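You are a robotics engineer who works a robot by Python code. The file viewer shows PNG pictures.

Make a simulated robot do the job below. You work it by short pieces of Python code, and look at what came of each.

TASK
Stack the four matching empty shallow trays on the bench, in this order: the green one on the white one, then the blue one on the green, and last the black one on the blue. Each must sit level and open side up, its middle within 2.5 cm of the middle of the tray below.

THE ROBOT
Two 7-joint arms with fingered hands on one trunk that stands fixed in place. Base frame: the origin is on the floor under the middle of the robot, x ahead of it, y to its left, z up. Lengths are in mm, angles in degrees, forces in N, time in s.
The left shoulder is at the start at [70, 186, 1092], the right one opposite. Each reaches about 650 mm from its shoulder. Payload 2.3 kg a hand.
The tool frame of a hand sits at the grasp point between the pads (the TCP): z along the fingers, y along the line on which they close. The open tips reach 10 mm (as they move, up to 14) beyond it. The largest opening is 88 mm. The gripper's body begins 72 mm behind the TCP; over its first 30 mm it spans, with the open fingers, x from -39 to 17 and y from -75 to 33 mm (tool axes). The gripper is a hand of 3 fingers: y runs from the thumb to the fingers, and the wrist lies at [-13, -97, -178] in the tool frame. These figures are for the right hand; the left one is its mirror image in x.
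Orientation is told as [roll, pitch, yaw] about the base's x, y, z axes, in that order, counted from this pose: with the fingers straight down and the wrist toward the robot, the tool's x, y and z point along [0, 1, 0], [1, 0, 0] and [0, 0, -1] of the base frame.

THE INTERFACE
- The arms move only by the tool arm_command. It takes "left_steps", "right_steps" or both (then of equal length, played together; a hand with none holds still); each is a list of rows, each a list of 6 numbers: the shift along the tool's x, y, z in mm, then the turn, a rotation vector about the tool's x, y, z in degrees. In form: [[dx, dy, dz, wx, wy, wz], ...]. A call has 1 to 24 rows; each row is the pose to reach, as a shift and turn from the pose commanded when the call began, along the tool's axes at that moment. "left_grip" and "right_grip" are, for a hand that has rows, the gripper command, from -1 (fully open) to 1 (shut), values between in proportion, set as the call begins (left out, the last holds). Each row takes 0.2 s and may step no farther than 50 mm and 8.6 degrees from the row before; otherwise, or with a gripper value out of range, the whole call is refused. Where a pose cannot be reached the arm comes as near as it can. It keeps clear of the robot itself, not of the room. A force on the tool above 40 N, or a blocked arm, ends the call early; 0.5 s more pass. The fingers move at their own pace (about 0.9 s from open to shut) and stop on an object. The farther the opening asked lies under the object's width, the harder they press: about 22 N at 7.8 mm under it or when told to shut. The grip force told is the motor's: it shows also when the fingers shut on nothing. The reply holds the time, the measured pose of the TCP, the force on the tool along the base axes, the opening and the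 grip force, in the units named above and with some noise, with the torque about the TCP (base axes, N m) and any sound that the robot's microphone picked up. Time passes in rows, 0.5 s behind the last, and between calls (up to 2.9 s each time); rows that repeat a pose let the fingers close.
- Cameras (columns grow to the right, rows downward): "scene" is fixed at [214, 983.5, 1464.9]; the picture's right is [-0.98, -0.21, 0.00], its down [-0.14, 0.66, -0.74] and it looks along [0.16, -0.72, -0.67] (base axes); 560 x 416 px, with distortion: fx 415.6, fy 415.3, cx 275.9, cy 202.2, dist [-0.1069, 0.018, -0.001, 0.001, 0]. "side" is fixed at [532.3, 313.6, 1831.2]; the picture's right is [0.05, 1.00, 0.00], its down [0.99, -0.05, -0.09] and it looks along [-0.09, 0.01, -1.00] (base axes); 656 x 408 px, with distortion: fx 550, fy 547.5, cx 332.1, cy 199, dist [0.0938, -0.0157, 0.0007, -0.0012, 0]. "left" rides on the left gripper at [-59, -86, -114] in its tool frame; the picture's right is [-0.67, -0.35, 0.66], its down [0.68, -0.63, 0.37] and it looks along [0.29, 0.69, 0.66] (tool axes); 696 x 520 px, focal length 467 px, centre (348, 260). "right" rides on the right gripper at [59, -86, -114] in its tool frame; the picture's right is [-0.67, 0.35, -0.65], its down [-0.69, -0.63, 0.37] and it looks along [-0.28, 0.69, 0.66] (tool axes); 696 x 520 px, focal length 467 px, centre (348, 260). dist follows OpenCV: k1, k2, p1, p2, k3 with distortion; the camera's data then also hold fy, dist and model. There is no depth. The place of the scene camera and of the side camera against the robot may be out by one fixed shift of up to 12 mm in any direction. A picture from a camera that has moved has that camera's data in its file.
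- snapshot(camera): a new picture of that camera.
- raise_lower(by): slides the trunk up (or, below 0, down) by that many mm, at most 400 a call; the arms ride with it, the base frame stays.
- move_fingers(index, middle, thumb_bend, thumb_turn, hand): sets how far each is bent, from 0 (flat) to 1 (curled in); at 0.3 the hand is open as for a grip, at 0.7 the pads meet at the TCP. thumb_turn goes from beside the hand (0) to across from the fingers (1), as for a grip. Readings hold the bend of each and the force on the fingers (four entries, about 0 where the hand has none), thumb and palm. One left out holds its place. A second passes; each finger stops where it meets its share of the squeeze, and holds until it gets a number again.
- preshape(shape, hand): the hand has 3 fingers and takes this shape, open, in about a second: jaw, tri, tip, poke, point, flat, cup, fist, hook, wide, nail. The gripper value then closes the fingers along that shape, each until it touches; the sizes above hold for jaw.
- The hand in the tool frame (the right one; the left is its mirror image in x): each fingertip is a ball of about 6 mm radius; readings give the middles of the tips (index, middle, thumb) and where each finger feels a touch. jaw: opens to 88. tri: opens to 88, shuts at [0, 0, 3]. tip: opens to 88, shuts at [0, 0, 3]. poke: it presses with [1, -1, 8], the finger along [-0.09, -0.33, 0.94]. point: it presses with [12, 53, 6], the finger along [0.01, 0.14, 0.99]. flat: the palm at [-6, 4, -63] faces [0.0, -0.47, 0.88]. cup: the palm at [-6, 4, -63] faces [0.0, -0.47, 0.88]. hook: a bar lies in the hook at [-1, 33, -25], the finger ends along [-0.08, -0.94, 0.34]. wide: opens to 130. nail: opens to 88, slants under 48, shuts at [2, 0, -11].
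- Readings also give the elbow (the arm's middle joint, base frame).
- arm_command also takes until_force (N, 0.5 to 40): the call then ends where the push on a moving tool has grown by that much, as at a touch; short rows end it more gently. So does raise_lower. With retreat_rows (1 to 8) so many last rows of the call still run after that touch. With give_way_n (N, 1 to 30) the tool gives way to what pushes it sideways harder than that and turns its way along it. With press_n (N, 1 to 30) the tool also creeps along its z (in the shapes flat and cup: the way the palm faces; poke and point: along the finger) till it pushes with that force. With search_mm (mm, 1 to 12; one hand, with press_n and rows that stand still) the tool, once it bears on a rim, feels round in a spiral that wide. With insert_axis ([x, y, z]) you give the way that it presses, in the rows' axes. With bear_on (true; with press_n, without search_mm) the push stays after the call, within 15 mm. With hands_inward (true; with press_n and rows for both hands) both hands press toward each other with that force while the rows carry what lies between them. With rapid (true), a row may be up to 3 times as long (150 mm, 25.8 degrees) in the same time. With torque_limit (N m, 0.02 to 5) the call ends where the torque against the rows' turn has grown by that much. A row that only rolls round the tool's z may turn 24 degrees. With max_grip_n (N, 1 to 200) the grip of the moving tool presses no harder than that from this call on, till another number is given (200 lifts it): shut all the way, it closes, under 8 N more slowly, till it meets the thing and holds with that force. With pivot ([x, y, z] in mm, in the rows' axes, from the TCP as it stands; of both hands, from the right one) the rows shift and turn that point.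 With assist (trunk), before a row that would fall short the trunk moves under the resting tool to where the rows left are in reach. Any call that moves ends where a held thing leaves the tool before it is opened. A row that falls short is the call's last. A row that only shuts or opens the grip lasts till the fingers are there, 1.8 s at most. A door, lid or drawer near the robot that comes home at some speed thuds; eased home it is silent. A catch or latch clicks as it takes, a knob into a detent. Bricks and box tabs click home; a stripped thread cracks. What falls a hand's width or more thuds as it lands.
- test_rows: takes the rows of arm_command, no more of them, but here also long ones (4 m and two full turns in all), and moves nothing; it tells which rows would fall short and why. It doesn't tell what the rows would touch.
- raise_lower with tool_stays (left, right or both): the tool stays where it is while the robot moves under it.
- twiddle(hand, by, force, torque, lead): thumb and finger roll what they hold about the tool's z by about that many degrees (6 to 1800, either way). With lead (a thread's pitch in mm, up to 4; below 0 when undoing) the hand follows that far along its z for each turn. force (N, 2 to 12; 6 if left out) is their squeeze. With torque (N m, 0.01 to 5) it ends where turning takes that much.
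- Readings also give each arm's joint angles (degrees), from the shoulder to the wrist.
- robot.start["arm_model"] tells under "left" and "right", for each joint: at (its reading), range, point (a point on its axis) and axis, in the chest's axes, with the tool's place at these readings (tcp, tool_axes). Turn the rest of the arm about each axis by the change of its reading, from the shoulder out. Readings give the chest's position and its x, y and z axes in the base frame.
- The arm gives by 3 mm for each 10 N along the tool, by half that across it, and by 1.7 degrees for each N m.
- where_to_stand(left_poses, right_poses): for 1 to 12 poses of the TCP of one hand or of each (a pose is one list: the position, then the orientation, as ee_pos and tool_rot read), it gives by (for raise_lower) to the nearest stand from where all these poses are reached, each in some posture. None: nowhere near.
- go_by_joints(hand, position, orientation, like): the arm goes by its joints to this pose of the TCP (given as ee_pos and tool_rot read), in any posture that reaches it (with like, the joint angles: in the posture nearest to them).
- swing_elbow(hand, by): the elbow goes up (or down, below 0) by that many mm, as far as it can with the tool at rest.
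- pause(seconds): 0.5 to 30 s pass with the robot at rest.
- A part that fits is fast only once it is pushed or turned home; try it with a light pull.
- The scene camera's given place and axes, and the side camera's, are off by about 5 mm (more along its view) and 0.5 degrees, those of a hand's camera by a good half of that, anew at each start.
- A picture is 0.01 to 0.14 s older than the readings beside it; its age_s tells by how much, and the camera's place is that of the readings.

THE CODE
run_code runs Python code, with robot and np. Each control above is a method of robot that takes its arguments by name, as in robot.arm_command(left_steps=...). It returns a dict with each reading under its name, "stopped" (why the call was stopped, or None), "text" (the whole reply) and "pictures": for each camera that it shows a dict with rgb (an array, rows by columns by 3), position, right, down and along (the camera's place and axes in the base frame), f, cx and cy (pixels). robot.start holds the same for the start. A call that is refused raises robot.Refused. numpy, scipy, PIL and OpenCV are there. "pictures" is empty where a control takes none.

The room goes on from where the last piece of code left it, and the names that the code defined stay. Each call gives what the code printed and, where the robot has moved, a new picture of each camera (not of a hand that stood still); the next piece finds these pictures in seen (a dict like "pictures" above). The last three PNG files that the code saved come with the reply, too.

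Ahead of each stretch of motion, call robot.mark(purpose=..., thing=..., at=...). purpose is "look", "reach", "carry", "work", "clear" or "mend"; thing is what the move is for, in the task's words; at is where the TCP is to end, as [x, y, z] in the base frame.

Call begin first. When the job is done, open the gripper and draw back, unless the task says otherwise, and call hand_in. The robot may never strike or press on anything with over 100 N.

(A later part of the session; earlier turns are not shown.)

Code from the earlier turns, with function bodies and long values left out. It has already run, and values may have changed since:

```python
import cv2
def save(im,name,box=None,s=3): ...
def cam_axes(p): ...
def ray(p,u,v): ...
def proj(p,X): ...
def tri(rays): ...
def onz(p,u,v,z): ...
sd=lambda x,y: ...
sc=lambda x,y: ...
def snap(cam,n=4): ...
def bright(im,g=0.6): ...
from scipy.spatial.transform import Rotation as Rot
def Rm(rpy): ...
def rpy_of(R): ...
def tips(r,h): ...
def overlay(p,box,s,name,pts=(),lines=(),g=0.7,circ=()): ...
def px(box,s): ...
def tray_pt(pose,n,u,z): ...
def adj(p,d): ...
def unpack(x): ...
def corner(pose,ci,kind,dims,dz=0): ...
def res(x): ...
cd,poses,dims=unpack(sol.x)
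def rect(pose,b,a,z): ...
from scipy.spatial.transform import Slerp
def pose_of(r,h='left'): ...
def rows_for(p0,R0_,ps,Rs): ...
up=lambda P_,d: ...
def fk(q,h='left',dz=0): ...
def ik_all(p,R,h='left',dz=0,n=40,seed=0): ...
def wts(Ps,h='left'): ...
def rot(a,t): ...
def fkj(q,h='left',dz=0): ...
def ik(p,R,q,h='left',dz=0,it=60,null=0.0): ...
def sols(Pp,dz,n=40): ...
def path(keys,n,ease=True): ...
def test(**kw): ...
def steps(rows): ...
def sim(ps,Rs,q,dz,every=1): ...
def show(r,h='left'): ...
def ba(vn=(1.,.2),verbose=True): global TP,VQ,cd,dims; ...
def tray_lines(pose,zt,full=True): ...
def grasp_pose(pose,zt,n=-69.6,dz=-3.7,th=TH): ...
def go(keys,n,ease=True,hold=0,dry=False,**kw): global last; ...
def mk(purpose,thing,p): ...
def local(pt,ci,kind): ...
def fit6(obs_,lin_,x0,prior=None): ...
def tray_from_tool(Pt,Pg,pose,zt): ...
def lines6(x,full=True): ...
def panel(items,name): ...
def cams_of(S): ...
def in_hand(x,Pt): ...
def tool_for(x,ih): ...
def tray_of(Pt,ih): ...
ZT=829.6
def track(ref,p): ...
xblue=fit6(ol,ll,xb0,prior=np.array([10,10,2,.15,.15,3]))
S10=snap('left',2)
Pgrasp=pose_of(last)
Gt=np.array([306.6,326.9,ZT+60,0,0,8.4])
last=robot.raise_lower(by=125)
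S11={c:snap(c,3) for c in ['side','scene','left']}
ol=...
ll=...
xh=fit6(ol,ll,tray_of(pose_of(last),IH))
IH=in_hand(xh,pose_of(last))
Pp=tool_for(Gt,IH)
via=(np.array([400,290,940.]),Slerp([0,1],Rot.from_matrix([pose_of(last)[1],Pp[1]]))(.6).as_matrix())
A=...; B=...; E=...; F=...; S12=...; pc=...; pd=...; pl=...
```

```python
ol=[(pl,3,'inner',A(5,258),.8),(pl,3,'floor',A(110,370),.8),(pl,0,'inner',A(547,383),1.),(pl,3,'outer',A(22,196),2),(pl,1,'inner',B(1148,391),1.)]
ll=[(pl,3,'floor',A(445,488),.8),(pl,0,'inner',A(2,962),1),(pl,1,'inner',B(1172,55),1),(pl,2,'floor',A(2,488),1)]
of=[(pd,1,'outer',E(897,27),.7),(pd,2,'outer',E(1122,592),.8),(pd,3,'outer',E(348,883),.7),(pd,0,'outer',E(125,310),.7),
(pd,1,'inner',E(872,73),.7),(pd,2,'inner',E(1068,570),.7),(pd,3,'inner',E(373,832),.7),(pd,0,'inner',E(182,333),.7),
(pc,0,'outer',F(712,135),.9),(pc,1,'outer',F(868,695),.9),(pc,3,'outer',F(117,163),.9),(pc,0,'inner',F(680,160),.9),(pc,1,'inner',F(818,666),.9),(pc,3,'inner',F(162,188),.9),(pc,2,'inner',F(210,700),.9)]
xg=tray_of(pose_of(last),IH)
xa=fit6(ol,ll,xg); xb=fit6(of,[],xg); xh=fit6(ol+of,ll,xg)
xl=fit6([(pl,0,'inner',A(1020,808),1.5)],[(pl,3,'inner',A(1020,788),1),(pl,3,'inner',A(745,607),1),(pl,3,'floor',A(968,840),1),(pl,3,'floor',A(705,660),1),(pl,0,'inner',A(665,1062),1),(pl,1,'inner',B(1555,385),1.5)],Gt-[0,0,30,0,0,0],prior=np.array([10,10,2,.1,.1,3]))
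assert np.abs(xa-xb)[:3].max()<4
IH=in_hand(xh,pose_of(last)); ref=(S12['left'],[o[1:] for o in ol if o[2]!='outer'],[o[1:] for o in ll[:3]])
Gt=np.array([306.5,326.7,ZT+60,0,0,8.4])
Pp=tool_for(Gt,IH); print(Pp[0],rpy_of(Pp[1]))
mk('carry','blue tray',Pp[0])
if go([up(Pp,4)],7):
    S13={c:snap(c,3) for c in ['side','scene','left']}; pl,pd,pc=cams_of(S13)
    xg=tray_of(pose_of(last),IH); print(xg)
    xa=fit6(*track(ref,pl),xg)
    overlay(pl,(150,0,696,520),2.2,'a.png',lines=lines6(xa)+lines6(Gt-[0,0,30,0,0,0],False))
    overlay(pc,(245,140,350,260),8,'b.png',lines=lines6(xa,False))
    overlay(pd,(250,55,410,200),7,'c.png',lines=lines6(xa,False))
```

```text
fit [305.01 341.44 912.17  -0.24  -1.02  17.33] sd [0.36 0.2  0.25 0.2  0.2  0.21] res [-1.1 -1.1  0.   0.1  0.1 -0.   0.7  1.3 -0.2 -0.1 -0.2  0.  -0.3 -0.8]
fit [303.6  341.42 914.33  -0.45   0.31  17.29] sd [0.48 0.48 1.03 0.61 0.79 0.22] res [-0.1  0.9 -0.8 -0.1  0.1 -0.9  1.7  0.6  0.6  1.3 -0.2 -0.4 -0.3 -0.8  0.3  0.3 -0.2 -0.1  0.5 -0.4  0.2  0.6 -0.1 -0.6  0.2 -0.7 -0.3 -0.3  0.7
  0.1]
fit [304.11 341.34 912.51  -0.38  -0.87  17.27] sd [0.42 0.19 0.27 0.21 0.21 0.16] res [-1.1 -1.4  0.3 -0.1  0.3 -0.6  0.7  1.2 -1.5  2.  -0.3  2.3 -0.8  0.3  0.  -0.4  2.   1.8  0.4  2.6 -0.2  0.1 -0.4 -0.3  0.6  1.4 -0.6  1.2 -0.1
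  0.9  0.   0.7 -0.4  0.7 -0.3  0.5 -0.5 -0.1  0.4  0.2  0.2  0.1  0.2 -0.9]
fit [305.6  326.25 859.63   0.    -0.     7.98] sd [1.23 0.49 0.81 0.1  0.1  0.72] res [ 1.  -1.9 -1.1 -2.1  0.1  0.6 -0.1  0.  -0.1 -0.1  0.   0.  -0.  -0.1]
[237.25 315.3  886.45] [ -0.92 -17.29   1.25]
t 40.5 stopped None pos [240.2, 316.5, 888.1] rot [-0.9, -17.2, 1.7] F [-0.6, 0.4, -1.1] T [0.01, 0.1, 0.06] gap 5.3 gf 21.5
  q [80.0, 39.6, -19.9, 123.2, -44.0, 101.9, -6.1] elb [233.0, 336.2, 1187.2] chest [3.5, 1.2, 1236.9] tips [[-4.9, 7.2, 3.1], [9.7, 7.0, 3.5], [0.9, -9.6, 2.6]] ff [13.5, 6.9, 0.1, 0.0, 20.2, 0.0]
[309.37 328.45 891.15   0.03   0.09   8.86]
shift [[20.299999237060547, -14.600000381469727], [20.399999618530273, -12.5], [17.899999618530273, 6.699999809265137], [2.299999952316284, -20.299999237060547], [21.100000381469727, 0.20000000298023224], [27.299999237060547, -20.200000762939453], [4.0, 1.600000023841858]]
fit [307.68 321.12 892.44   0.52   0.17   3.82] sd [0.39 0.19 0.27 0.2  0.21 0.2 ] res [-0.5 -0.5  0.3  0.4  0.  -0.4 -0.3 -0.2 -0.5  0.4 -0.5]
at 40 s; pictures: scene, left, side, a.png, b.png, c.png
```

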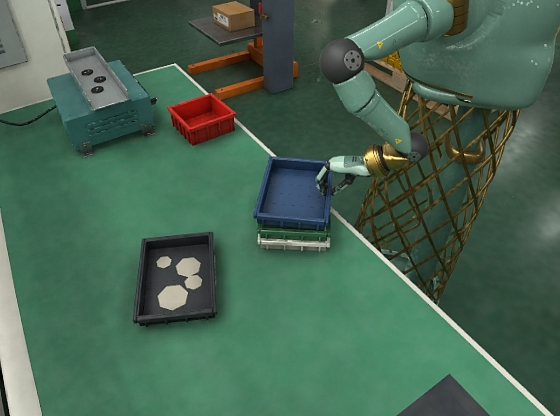

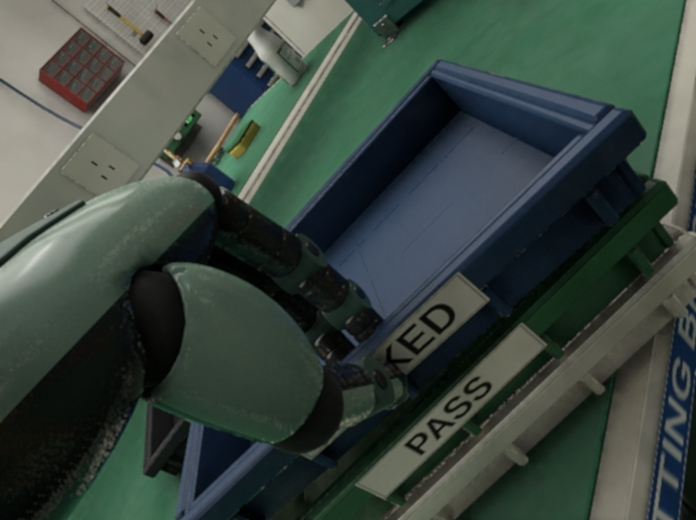

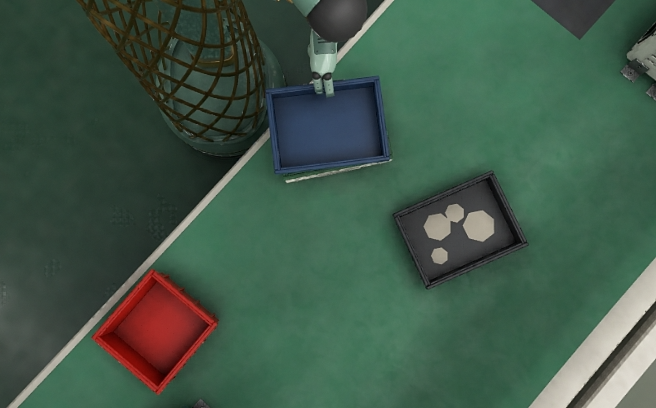

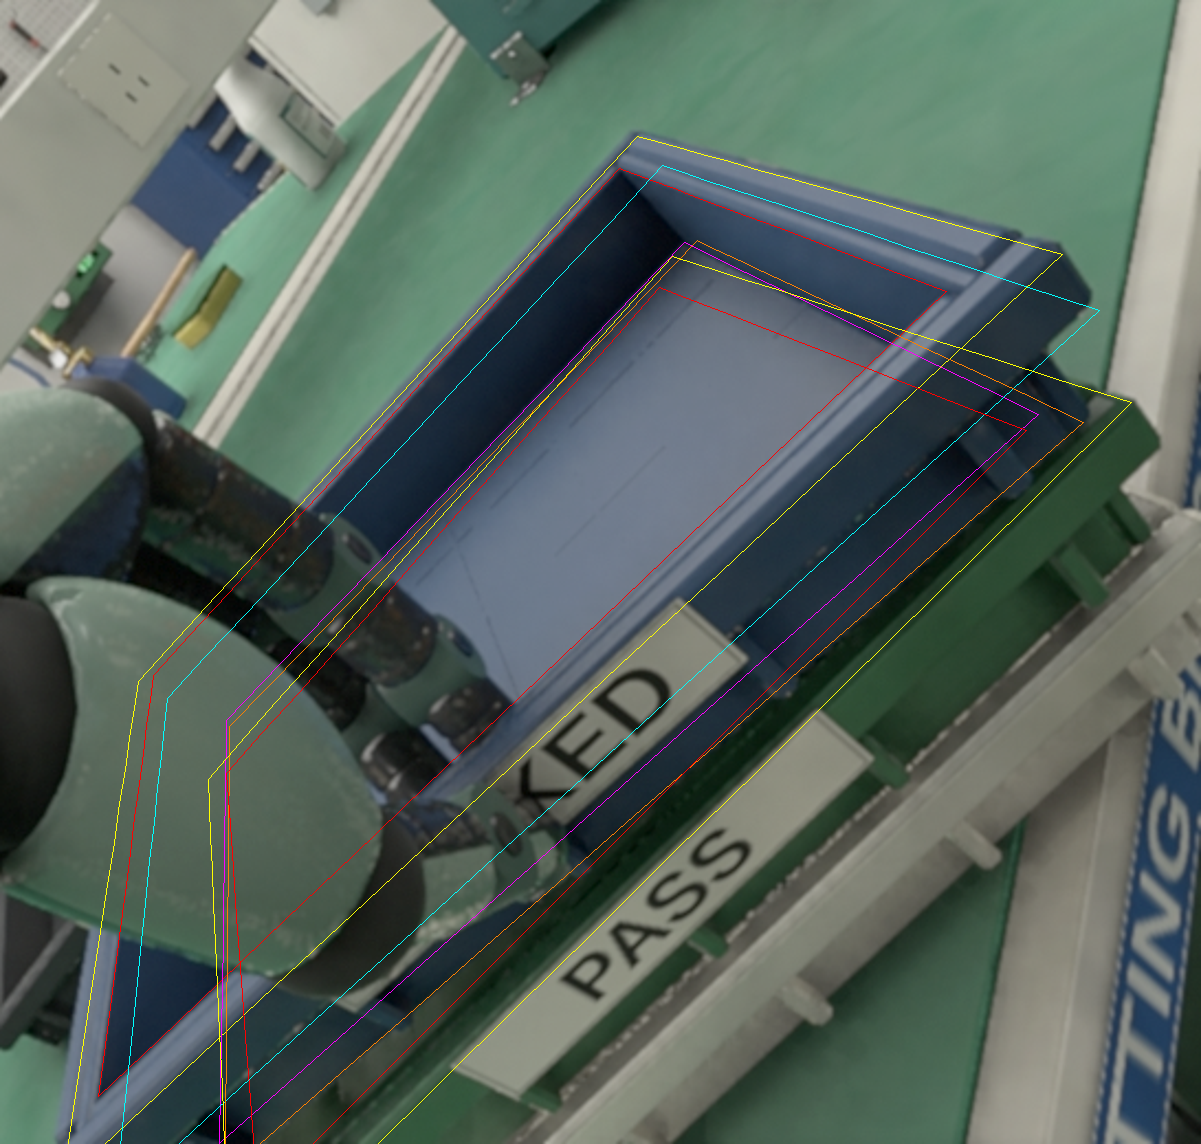

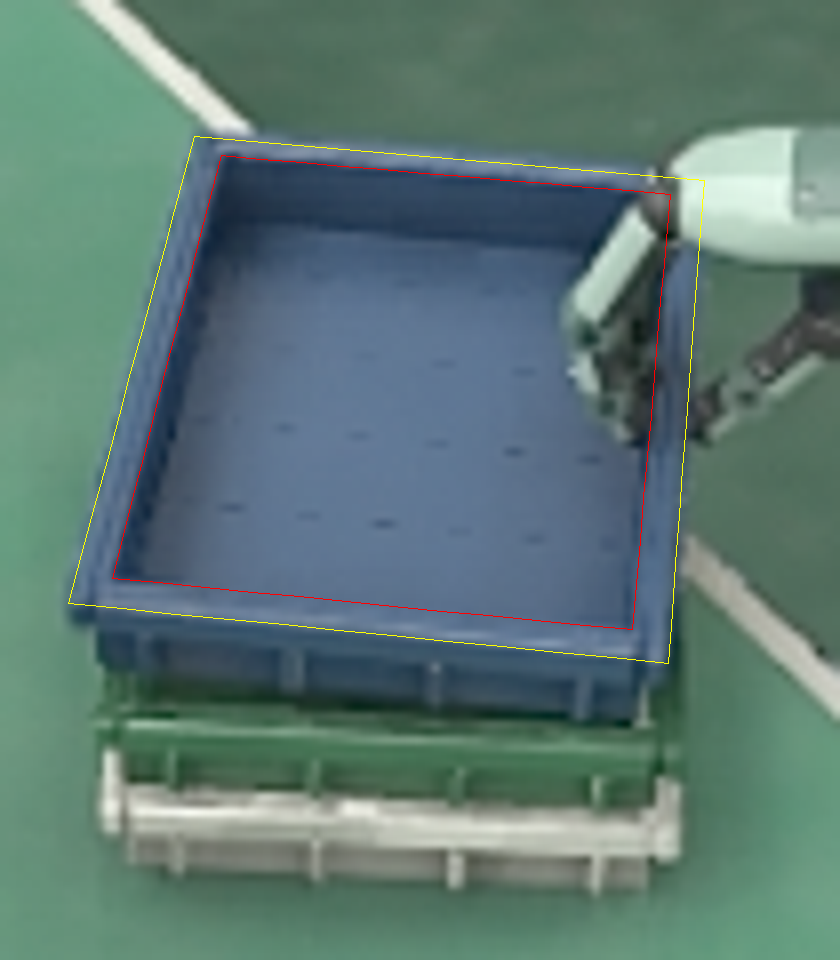

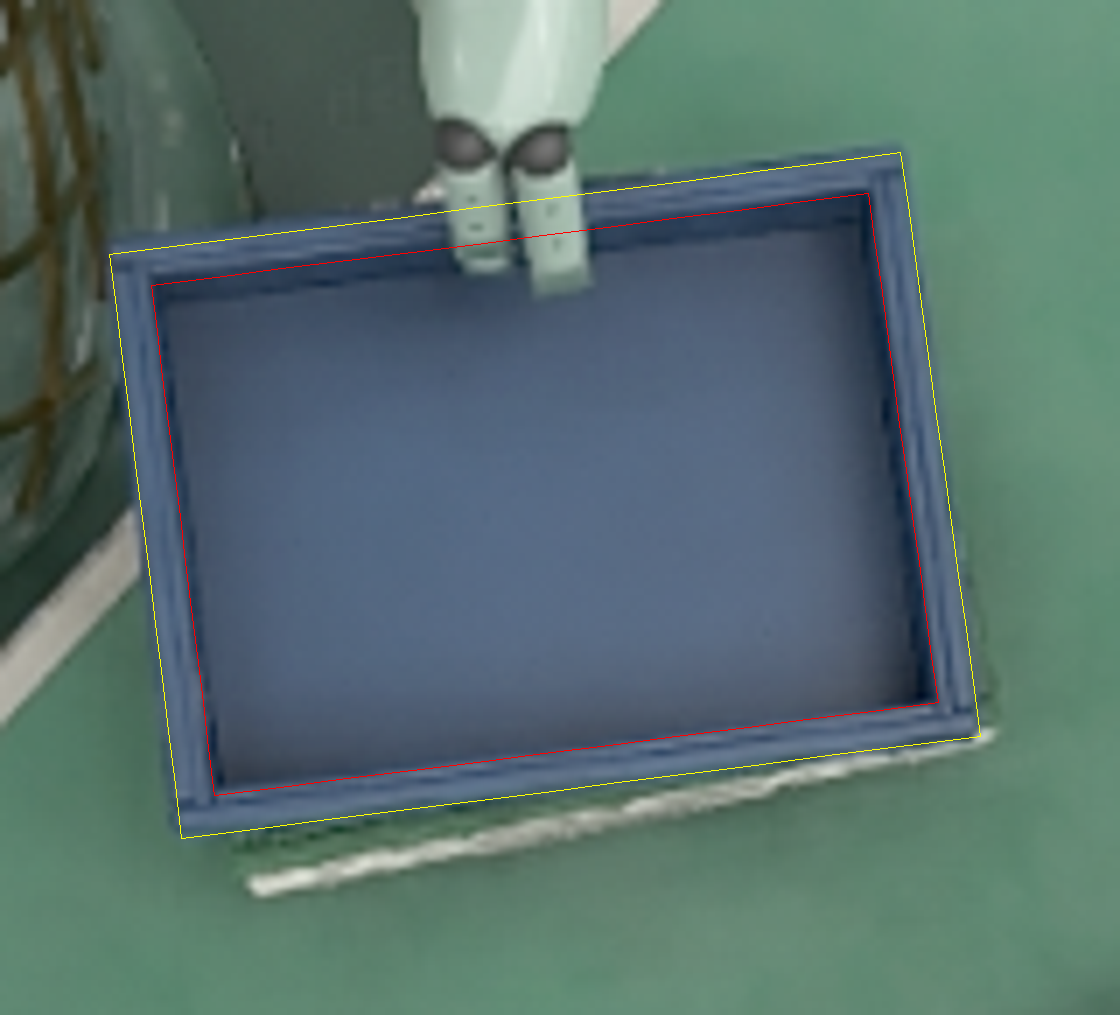

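```python
def refit():
    global xa,IH,pl
    pl=adj(snap('left',2),cd['left']); xa=fit6(*track(ref,pl),tray_of(pose_of(last),IH)); IH=in_hand(xa-[.7,0,-.3,0,0,0],pose_of(last)); return xa
refit()
Pp=tool_for(Gt,IH); print(Pp[0],rpy_of(Pp[1]))
P0=pose_of(last); ps,Rs=path([P0,up(Pp,3.5)],3); 
ps+= [Pp[0]+[0,0,z] for z in (2,0,-2,-4)]; Rs+=[Pp[1]]*4
rows=rows_for(*P0,ps,Rs)
last=robot.arm_command(left_steps=rows,until_force=2.5); show(last)
refit()
S14={c:snap(c,3) for c in ['side','scene','left']}; pl,pd,pc=cams_of(S14)
overlay(pl,(150,0,696,520),2.2,'a.png',lines=lines6(xa)[:2])
overlay(pc,(245,140,350,260),8,'b.png',lines=lines6(Gt,False))
overlay(pd,(250,55,410,200),7,'c.png',lines=lines6(Gt,False))
```

```text
shift [[20.299999237060547, -14.600000381469727], [20.200000762939453, -12.5], [17.799999237060547, 6.699999809265137], [2.299999952316284, -20.299999237060547], [21.100000381469727, 0.20000000298023224], [24.299999237060547, -17.299999237060547], [4.099999904632568, 1.7000000476837158]]
fit [307.72 321.12 892.43   0.52   0.14   3.83] sd [0.39 0.19 0.27 0.2  0.22 0.2 ] res [-0.6 -0.6  0.5  0.4  0.  -0.4 -0.3 -0.2 -0.6  0.3 -0.4]
[240.28 316.73 884.8 ] [ -1.44 -17.36   6.43]
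t 42.5 stopped stopped in row 7 (left hand): the force on the tool changed by as much as was asked; the commanded pose now lies on the row's line, as far along as the tool got pos [238.8, 316.0, 885.8] rot [-1.4, -17.4, 5.7] F [0.8, 0.4, -0.9] T [0.02, 0.11, -0.02] gap 5.9 gf 22.1
  q [78.6, 41.0, -16.3, 123.4, -41.1, 101.9, -6.0] elb [232.6, 344.7, 1181.1] chest [4.0, 1.4, 1236.9] tips [[-4.5, 5.7, 3.0], [8.9, 7.8, 2.7], [1.2, -10.2, 2.5]] ff [14.1, 7.5, 0.0, 0.0, 21.4, 0.1]
shift [[48.599998474121094, -35.20000076293945], [49.29999923706055, -28.200000762939453], [41.29999923706055, 16.899999618530273], [1.7000000476837158, 0.0], [51.0, 2.4000000953674316], [15.0, 0.699999988079071], [-13.600000381469727, 71.80000305175781]]
fit [293.88 321.94 892.55  -3.41   2.02   1.08] sd [0.68 0.19 0.65 0.3  0.33 0.26] res [ -5.9   0.6   1.2  -0.4  -0.2  -0.3 -11.9  -0.8   0.2   9.7  -1.4]
at 42 s; pictures: scene, left, side, a.png, b.png, c.png
```

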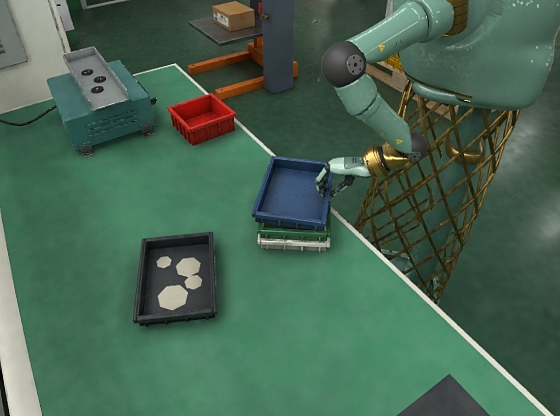

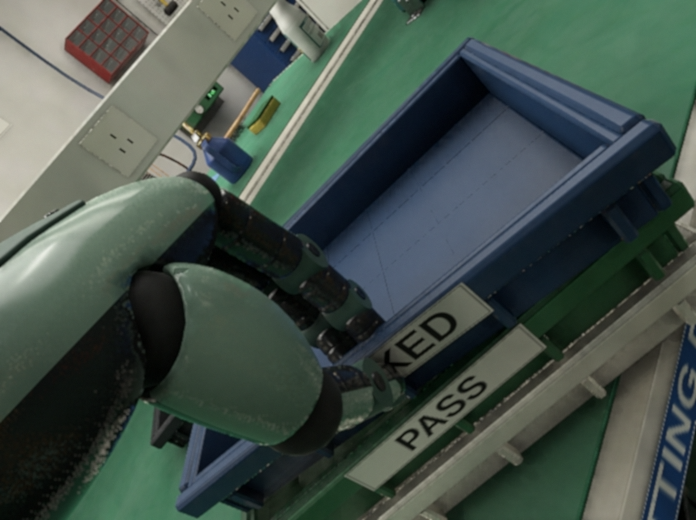

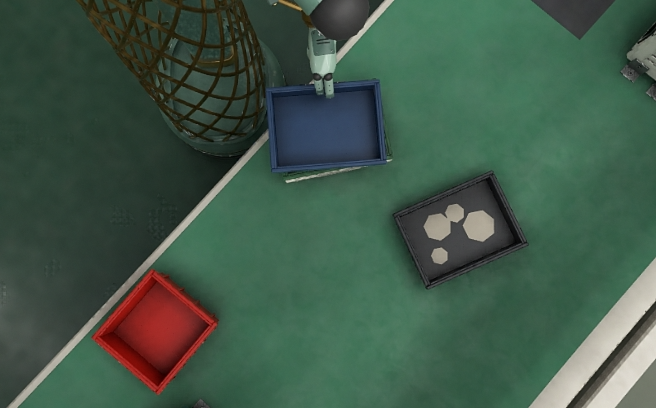

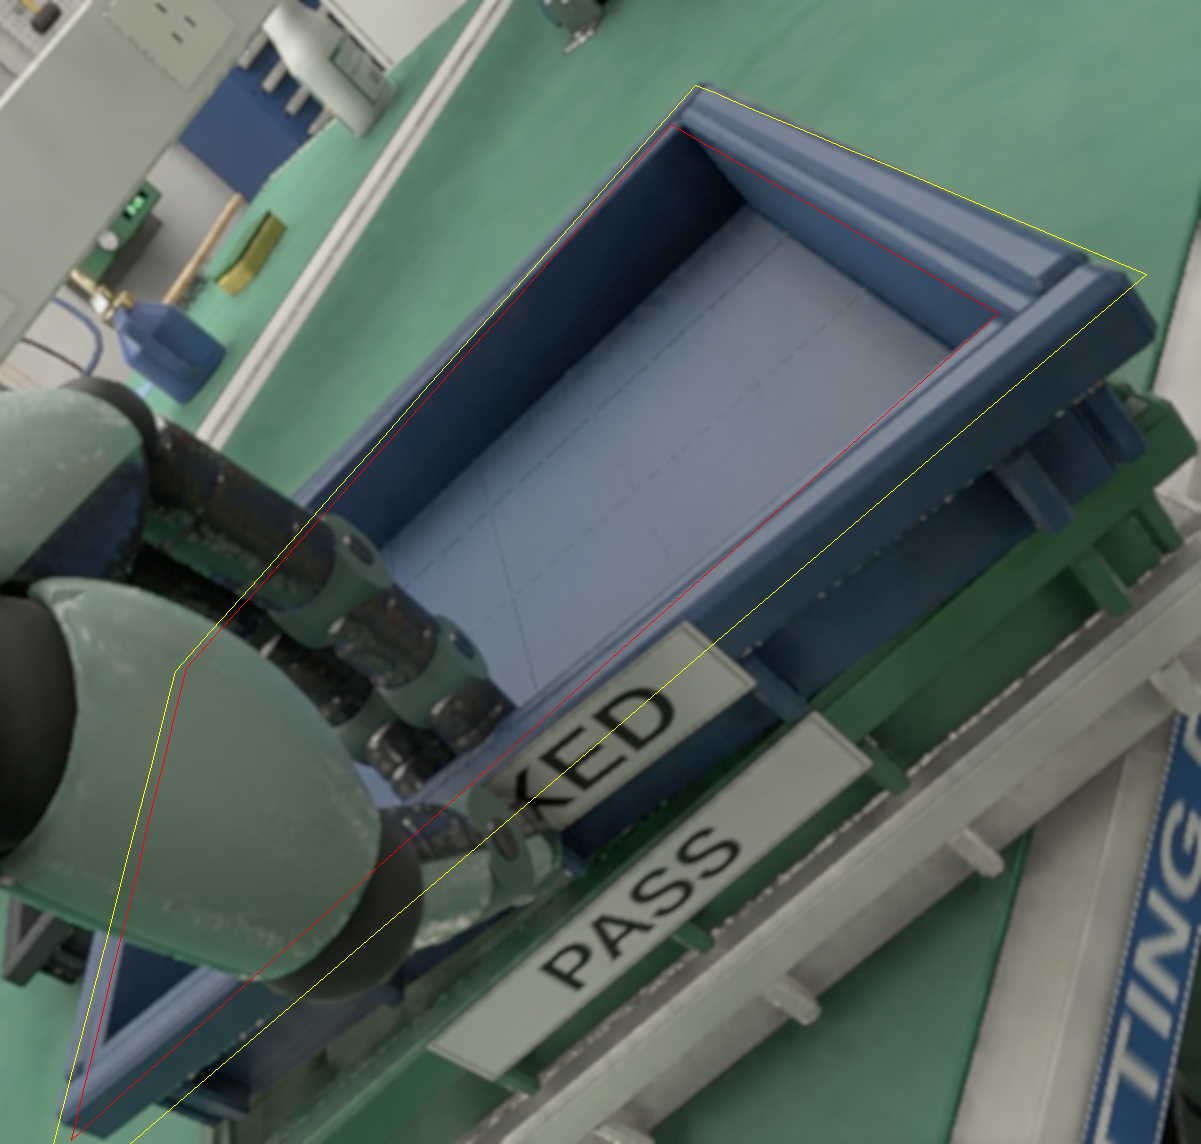

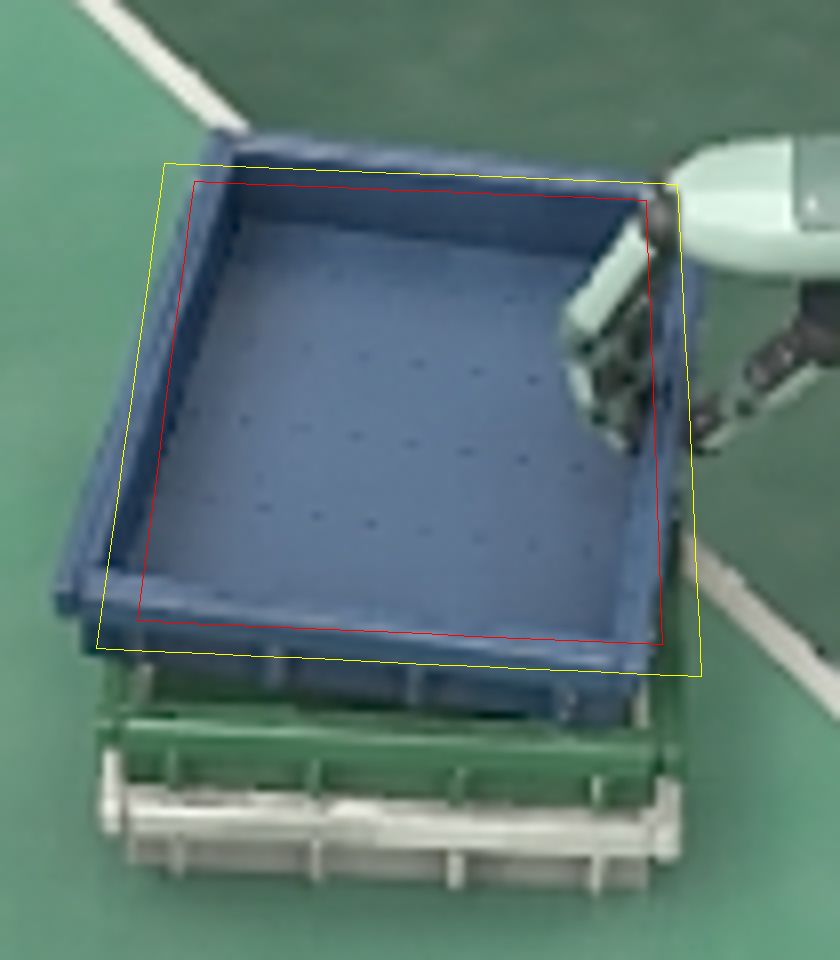

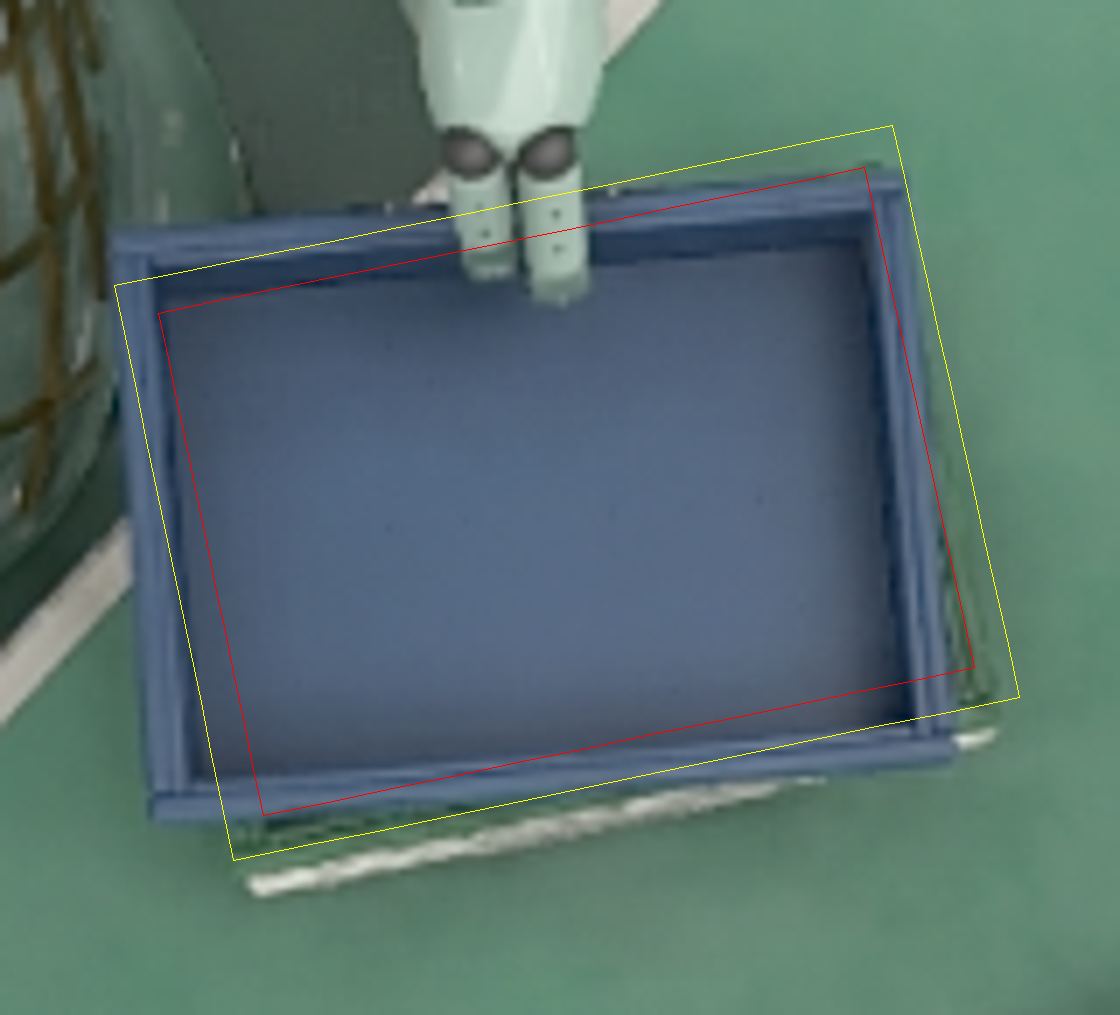

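```python
A,B=panel([(S14['left'],(420,20,696,270),4,.5),(S14['left'],(160,410,290,520),4,.5)],'a.png')
print(last.get('left_touch'),last['left_bend'])
```

```text
[[-4.3, 3.6, 1.6], [8.9, 5.9, 1.7], [0.5, -5.8, 3.7]] [0.7, 0.69, 0.66, 1.0]
at 42 s; pictures: a.png
```

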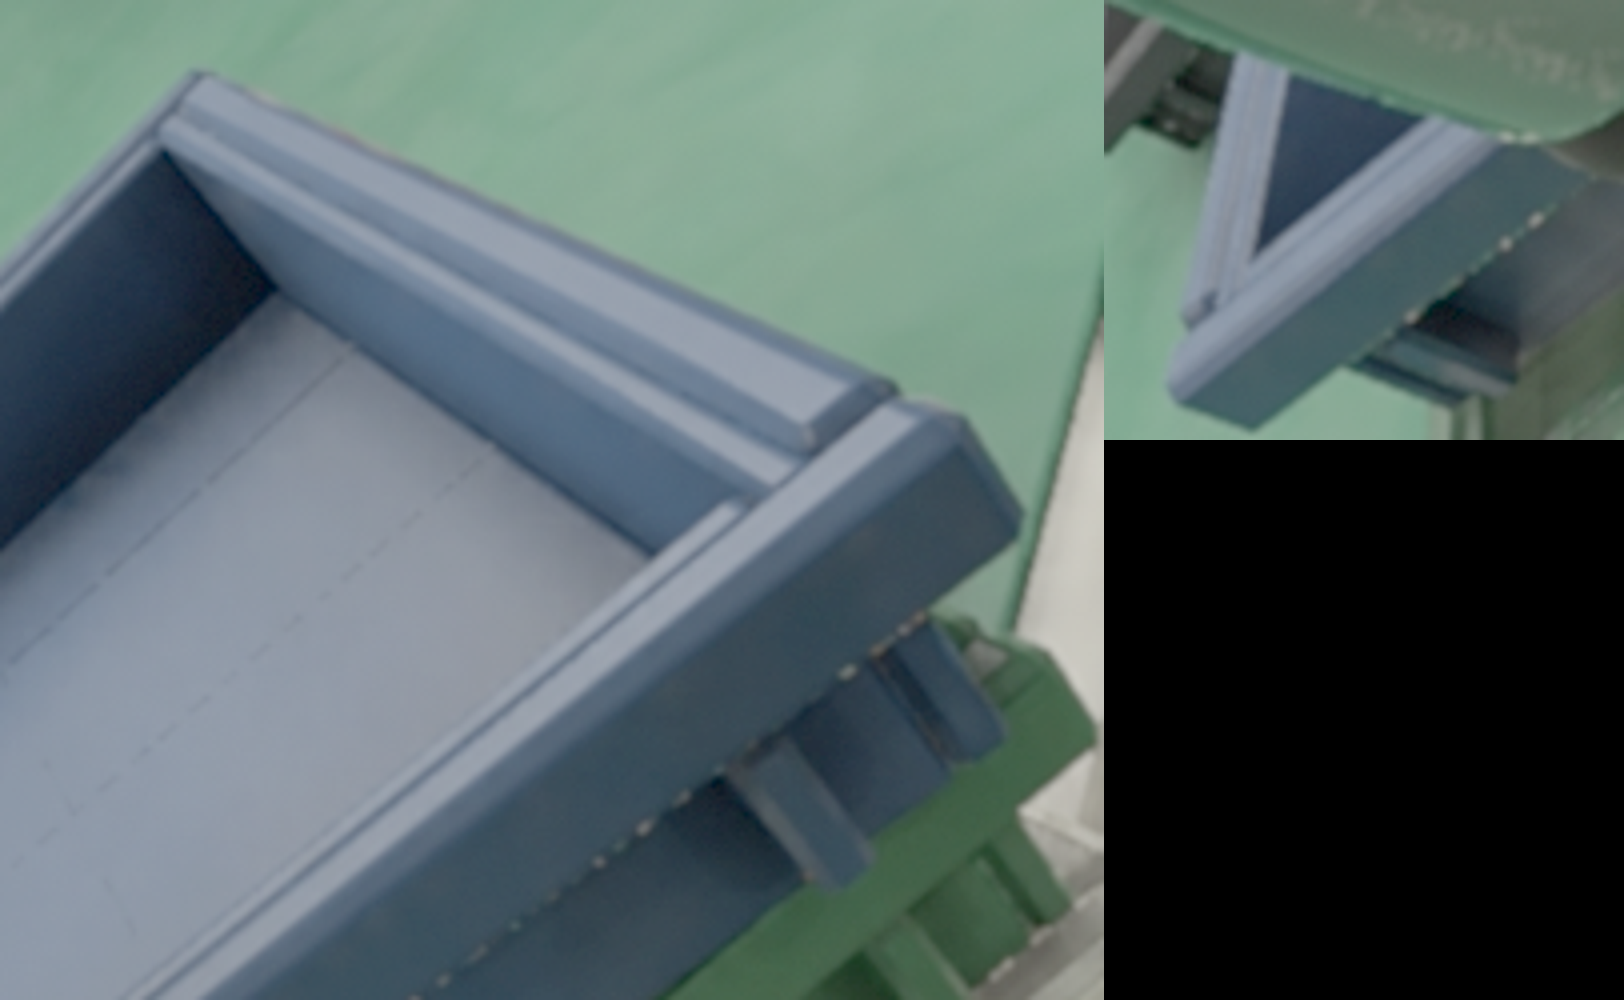

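```python
ol=[(pl,3,'inner',A(160,145),.8),(pl,3,'floor',A(277,287),.8),(pl,0,'inner',A(728,498),1.),(pl,1,'inner',B(1254,262),1)]
ll=[(pl,3,'floor',A(652,556),.8),(pl,2,'inner',A(2,312),1),(pl,0,'inner',A(130,995),1),(pl,1,'inner',B(1290,80),1),(pl,2,'floor',A(2,552),1)]
xa=fit6(ol,ll,Gt); IH=in_hand(xa-[.7,0,-.3,0,0,0],pose_of(last))
ref=(S14['left'],[o[1:] for o in ol],[o[1:] for o in ll],IH)
def refit(show_=True):
    """template search round the places predicted for a range of swivels"""
    global xa,IH,pl
    pl=adj(snap('left',2),cd['left']); Pt=pose_of(last); x0=tray_of(Pt,ref[3])
    g=lambda im:cv2.cvtColor(im,cv2.COLOR_RGB2GRAY).astype(np.float32)
    I0,I1=g(ref[0]['rgb']),cv2.copyMakeBorder(g(pl['rgb']),0,30,0,30,cv2.BORDER_REPLICATE)
    Wp=lambda x,ci,kind:x[:3]+Rot.from_euler('xyz',x[3:],degrees=True).apply(local(0,ci,kind))
    best=None
    for dy in range(-14,15,2):
        Rz=Rot.from_euler('z',dy,degrees=True); x=np.r_[Pt[0]+Rz.apply(x0[:3]-Pt[0]),x0[3],x0[4],x0[5]+dy]; O=[];sc_=0
        for ci,kind,uv,s in ref[1]:
            c=np.array(uv)+proj(pl,Wp(x,ci,kind))[0]-proj(pl,Wp(x0,ci,kind))[0]
            Tm=cv2.getRectSubPix(I0,(15,15),tuple(map(float,uv))); Wn=cv2.getRectSubPix(I1,(31,31),tuple(map(float,c)))
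            M=cv2.matchTemplate(Wn,Tm,cv2.TM_CCOEFF_NORMED); M=cv2.resize(M,None,fx=5,fy=5,interpolation=cv2.INTER_CUBIC)
            _,m,_,loc=cv2.minMaxLoc(M); sc_+=m; O.append((pl,ci,kind,tuple(c+(np.array(loc)-2)/5-8),s))
        if best is None or sc_>best[0]: best=(sc_,O,x)
    print('match',best[0]/len(ref[1]))
    xa=fit6(best[1],[],best[2],prior=np.array([5,5,5,3,3,5])); IH=in_hand(xa-[.7,0,-.3,0,0,0],Pt); return xa
Pp=tool_for(Gt,IH); print(Pp[0],rpy_of(Pp[1]))
mk('mend','blue tray',Pp[0])
P0=pose_of(last); ps,Rs=path([up(P0,4),up(Pp,4)],7); ps=[P0[0]+[0,0,4]]+ps; Rs=[P0[1]]+Rs
rows=rows_for(*P0,ps,Rs); t=robot.test_rows(left_steps=rows)['text'].split('\n')[0]; print(t)
if t.startswith('every'):
    last=robot.arm_command(left_steps=rows); show(last); refit()
    S15={c:snap(c,2) for c in ['side']}
    overlay(pl,(150,0,696,520),2.2,'a.png',lines=lines6(xa)[:3])
    overlay(adj(S15['side'],cd['side']),(250,55,410,200),6,'c.png',lines=lines6(Gt+[0,0,4,0,0,0],False))
```

```text
fit [309.22 319.33 888.89  -0.19  -0.24   0.96] sd [0.42 0.18 0.26 0.22 0.21 0.21] res [-0.7 -0.5  0.9  1.2  0.4  0.3  0.2  0.1 -0.3  1.8 -1.1 -0.1 -0.5]
[237.78 314.37 886.5 ] [ -1.19 -17.17  13.08]
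every row is in reach
t 44.3 stopped None pos [237.7, 314.3, 890.7] rot [-1.2, -17.4, 13.4] F [0.0, -0.4, -1.8] T [0.02, 0.09, 0.0] gap 6.0 gf 22.2
  q [79.1, 42.9, -11.8, 127.9, -34.9, 103.3, -7.2] elb [228.5, 343.2, 1182.1] chest [3.5, 1.0, 1236.9] tips [[-4.3, 7.3, 3.5], [8.9, 7.8, 2.7], [0.2, -10.6, 2.6]] ff [14.5, 6.5, 0.0, 0.0, 21.0, 0.0]
match 0.9944487512111664
fit [303.67 328.56 893.85  -0.47  -0.24  10.91] sd [0.42 0.21 0.34 0.24 0.26 0.22] res [-1.  -0.9  0.7  1.2  0.1  0.   0.1 -0.1 -0.4 -0.2 -0.  -0.2 -0.   0. ]
at 44 s; pictures: scene, left, side, a.png, c.png
```

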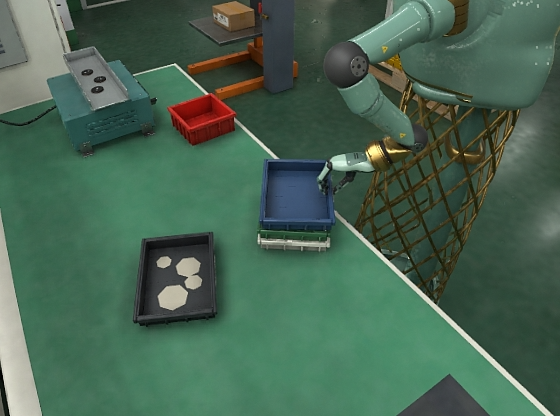

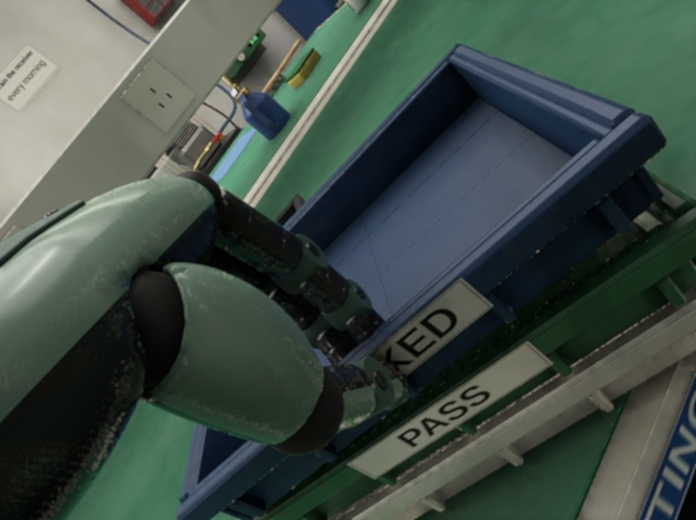

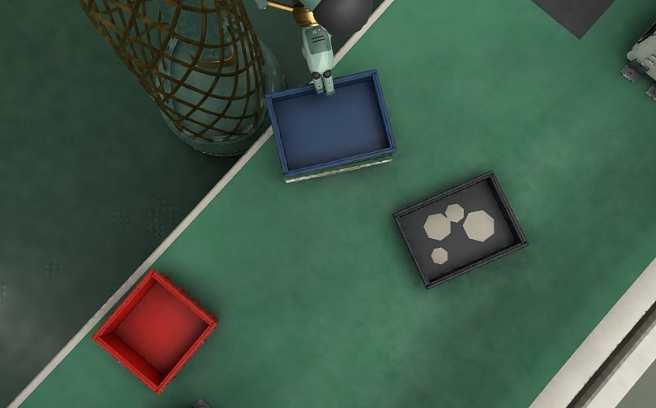

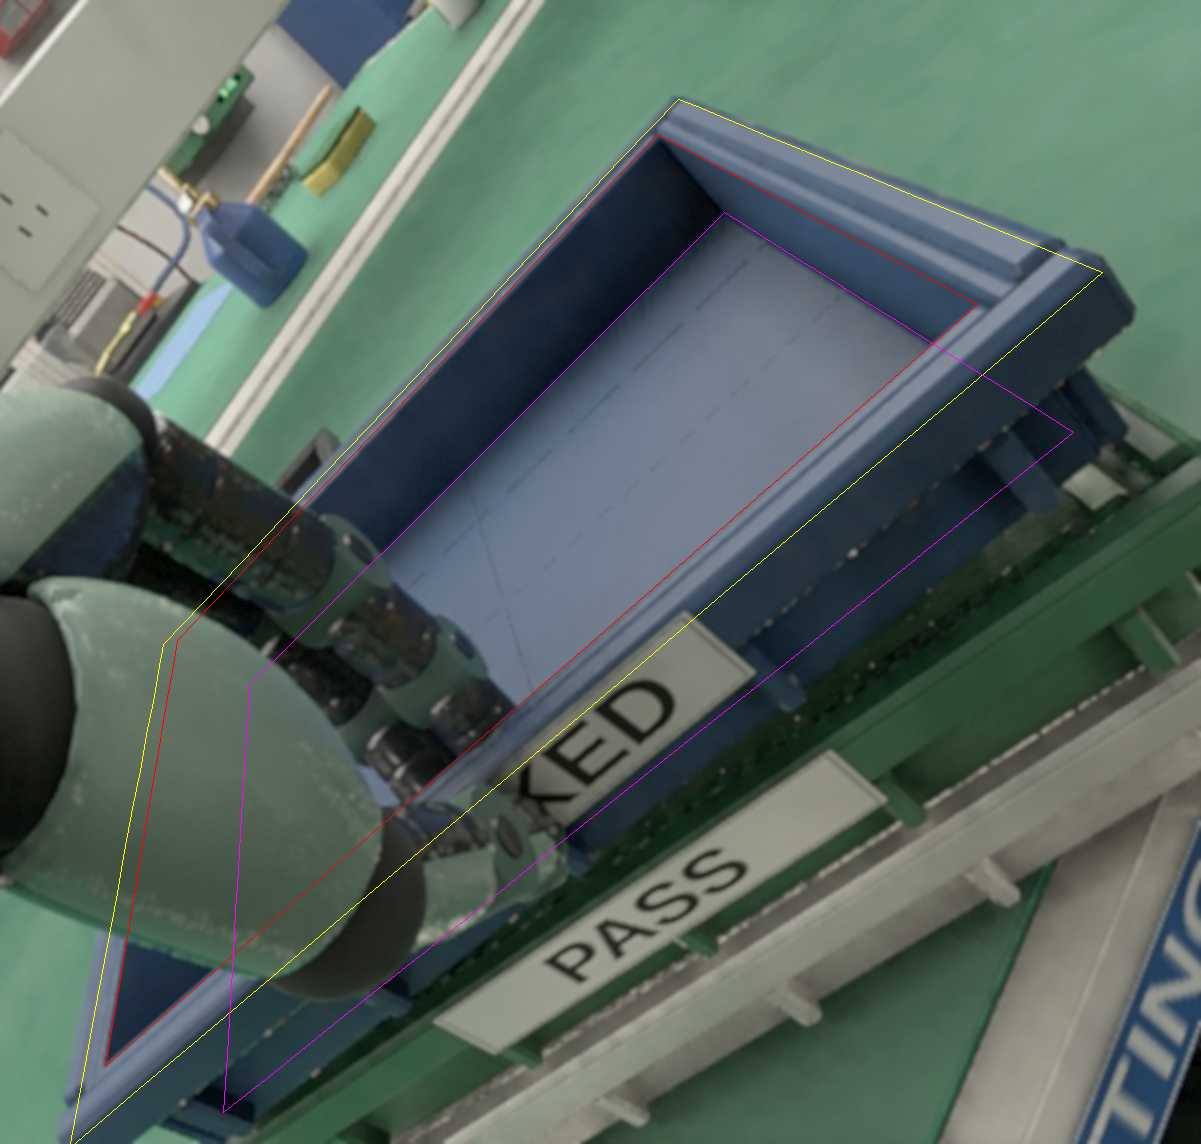

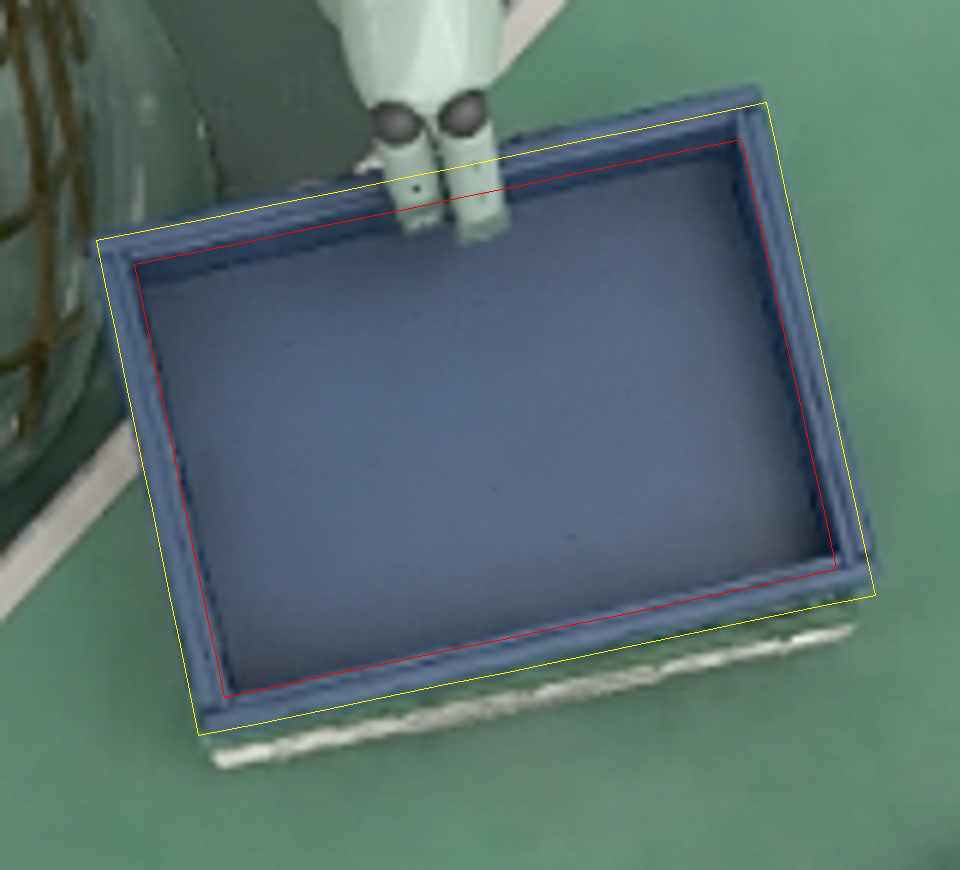

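```python
Pp=tool_for(np.array([306.5,326.7,888.9,0,0,9.0]),IH); print(Pp[0],rpy_of(Pp[1]))
mk('carry','blue tray',Pp[0])
P0=pose_of(last); ps=[Pp[0]+[0,0,2.5],Pp[0]+[0,0,-.5],Pp[0]+[0,0,-2.5]]; Rs=[Pp[1]]*3
last=robot.arm_command(left_steps=rows_for(*P0,ps,Rs),until_force=3); show(last); refit()
S15={c:snap(c,2) for c in ['side','scene']}
overlay(pl,(150,0,696,520),2.2,'a.png',lines=lines6(xa)[:3])
overlay(adj(S15['scene'],cd['scene']),(245,140,350,260),7,'b.png',lines=lines6(Gt,False))
overlay(adj(S15['side'],cd['side']),(250,55,410,200),6,'c.png',lines=lines6(Gt,False))
```

```text
[240.77 314.65 885.72] [ -0.7  -17.18  11.34]
t 45.5 stopped stopped in row 3 (left hand): the force on the tool changed by as much as was asked; the commanded pose now lies on the row's line, as far along as the tool got pos [242.8, 313.5, 885.6] rot [-0.4, -17.0, 11.3] F [0.3, 0.2, -0.9] T [-0.02, 0.12, -0.02] gap 6.0 gf 22.2
  q [79.2, 41.8, -12.0, 126.5, -34.8, 101.7, -7.5] elb [229.9, 344.3, 1183.9] chest [3.6, 1.0, 1236.9] tips [[-4.3, 7.3, 3.5], [9.3, 7.1, 3.2], [-1.1, -9.4, 1.7]] ff [14.8, 6.1, 0.0, 0.0, 21.1, 0.0]
match 0.9793698191642761
fit [307.97 329.18 889.88  -0.1   -0.39  12.05] sd [0.42 0.22 0.35 0.25 0.29 0.25] res [-1.4 -0.8  0.9  1.3  0.1  0.   0.1 -0.1 -0.5 -0.4  0.3 -0.3 -0.2 -0.2]
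at 46 s; pictures: scene, left, side, a.png, b.png, c.png
```

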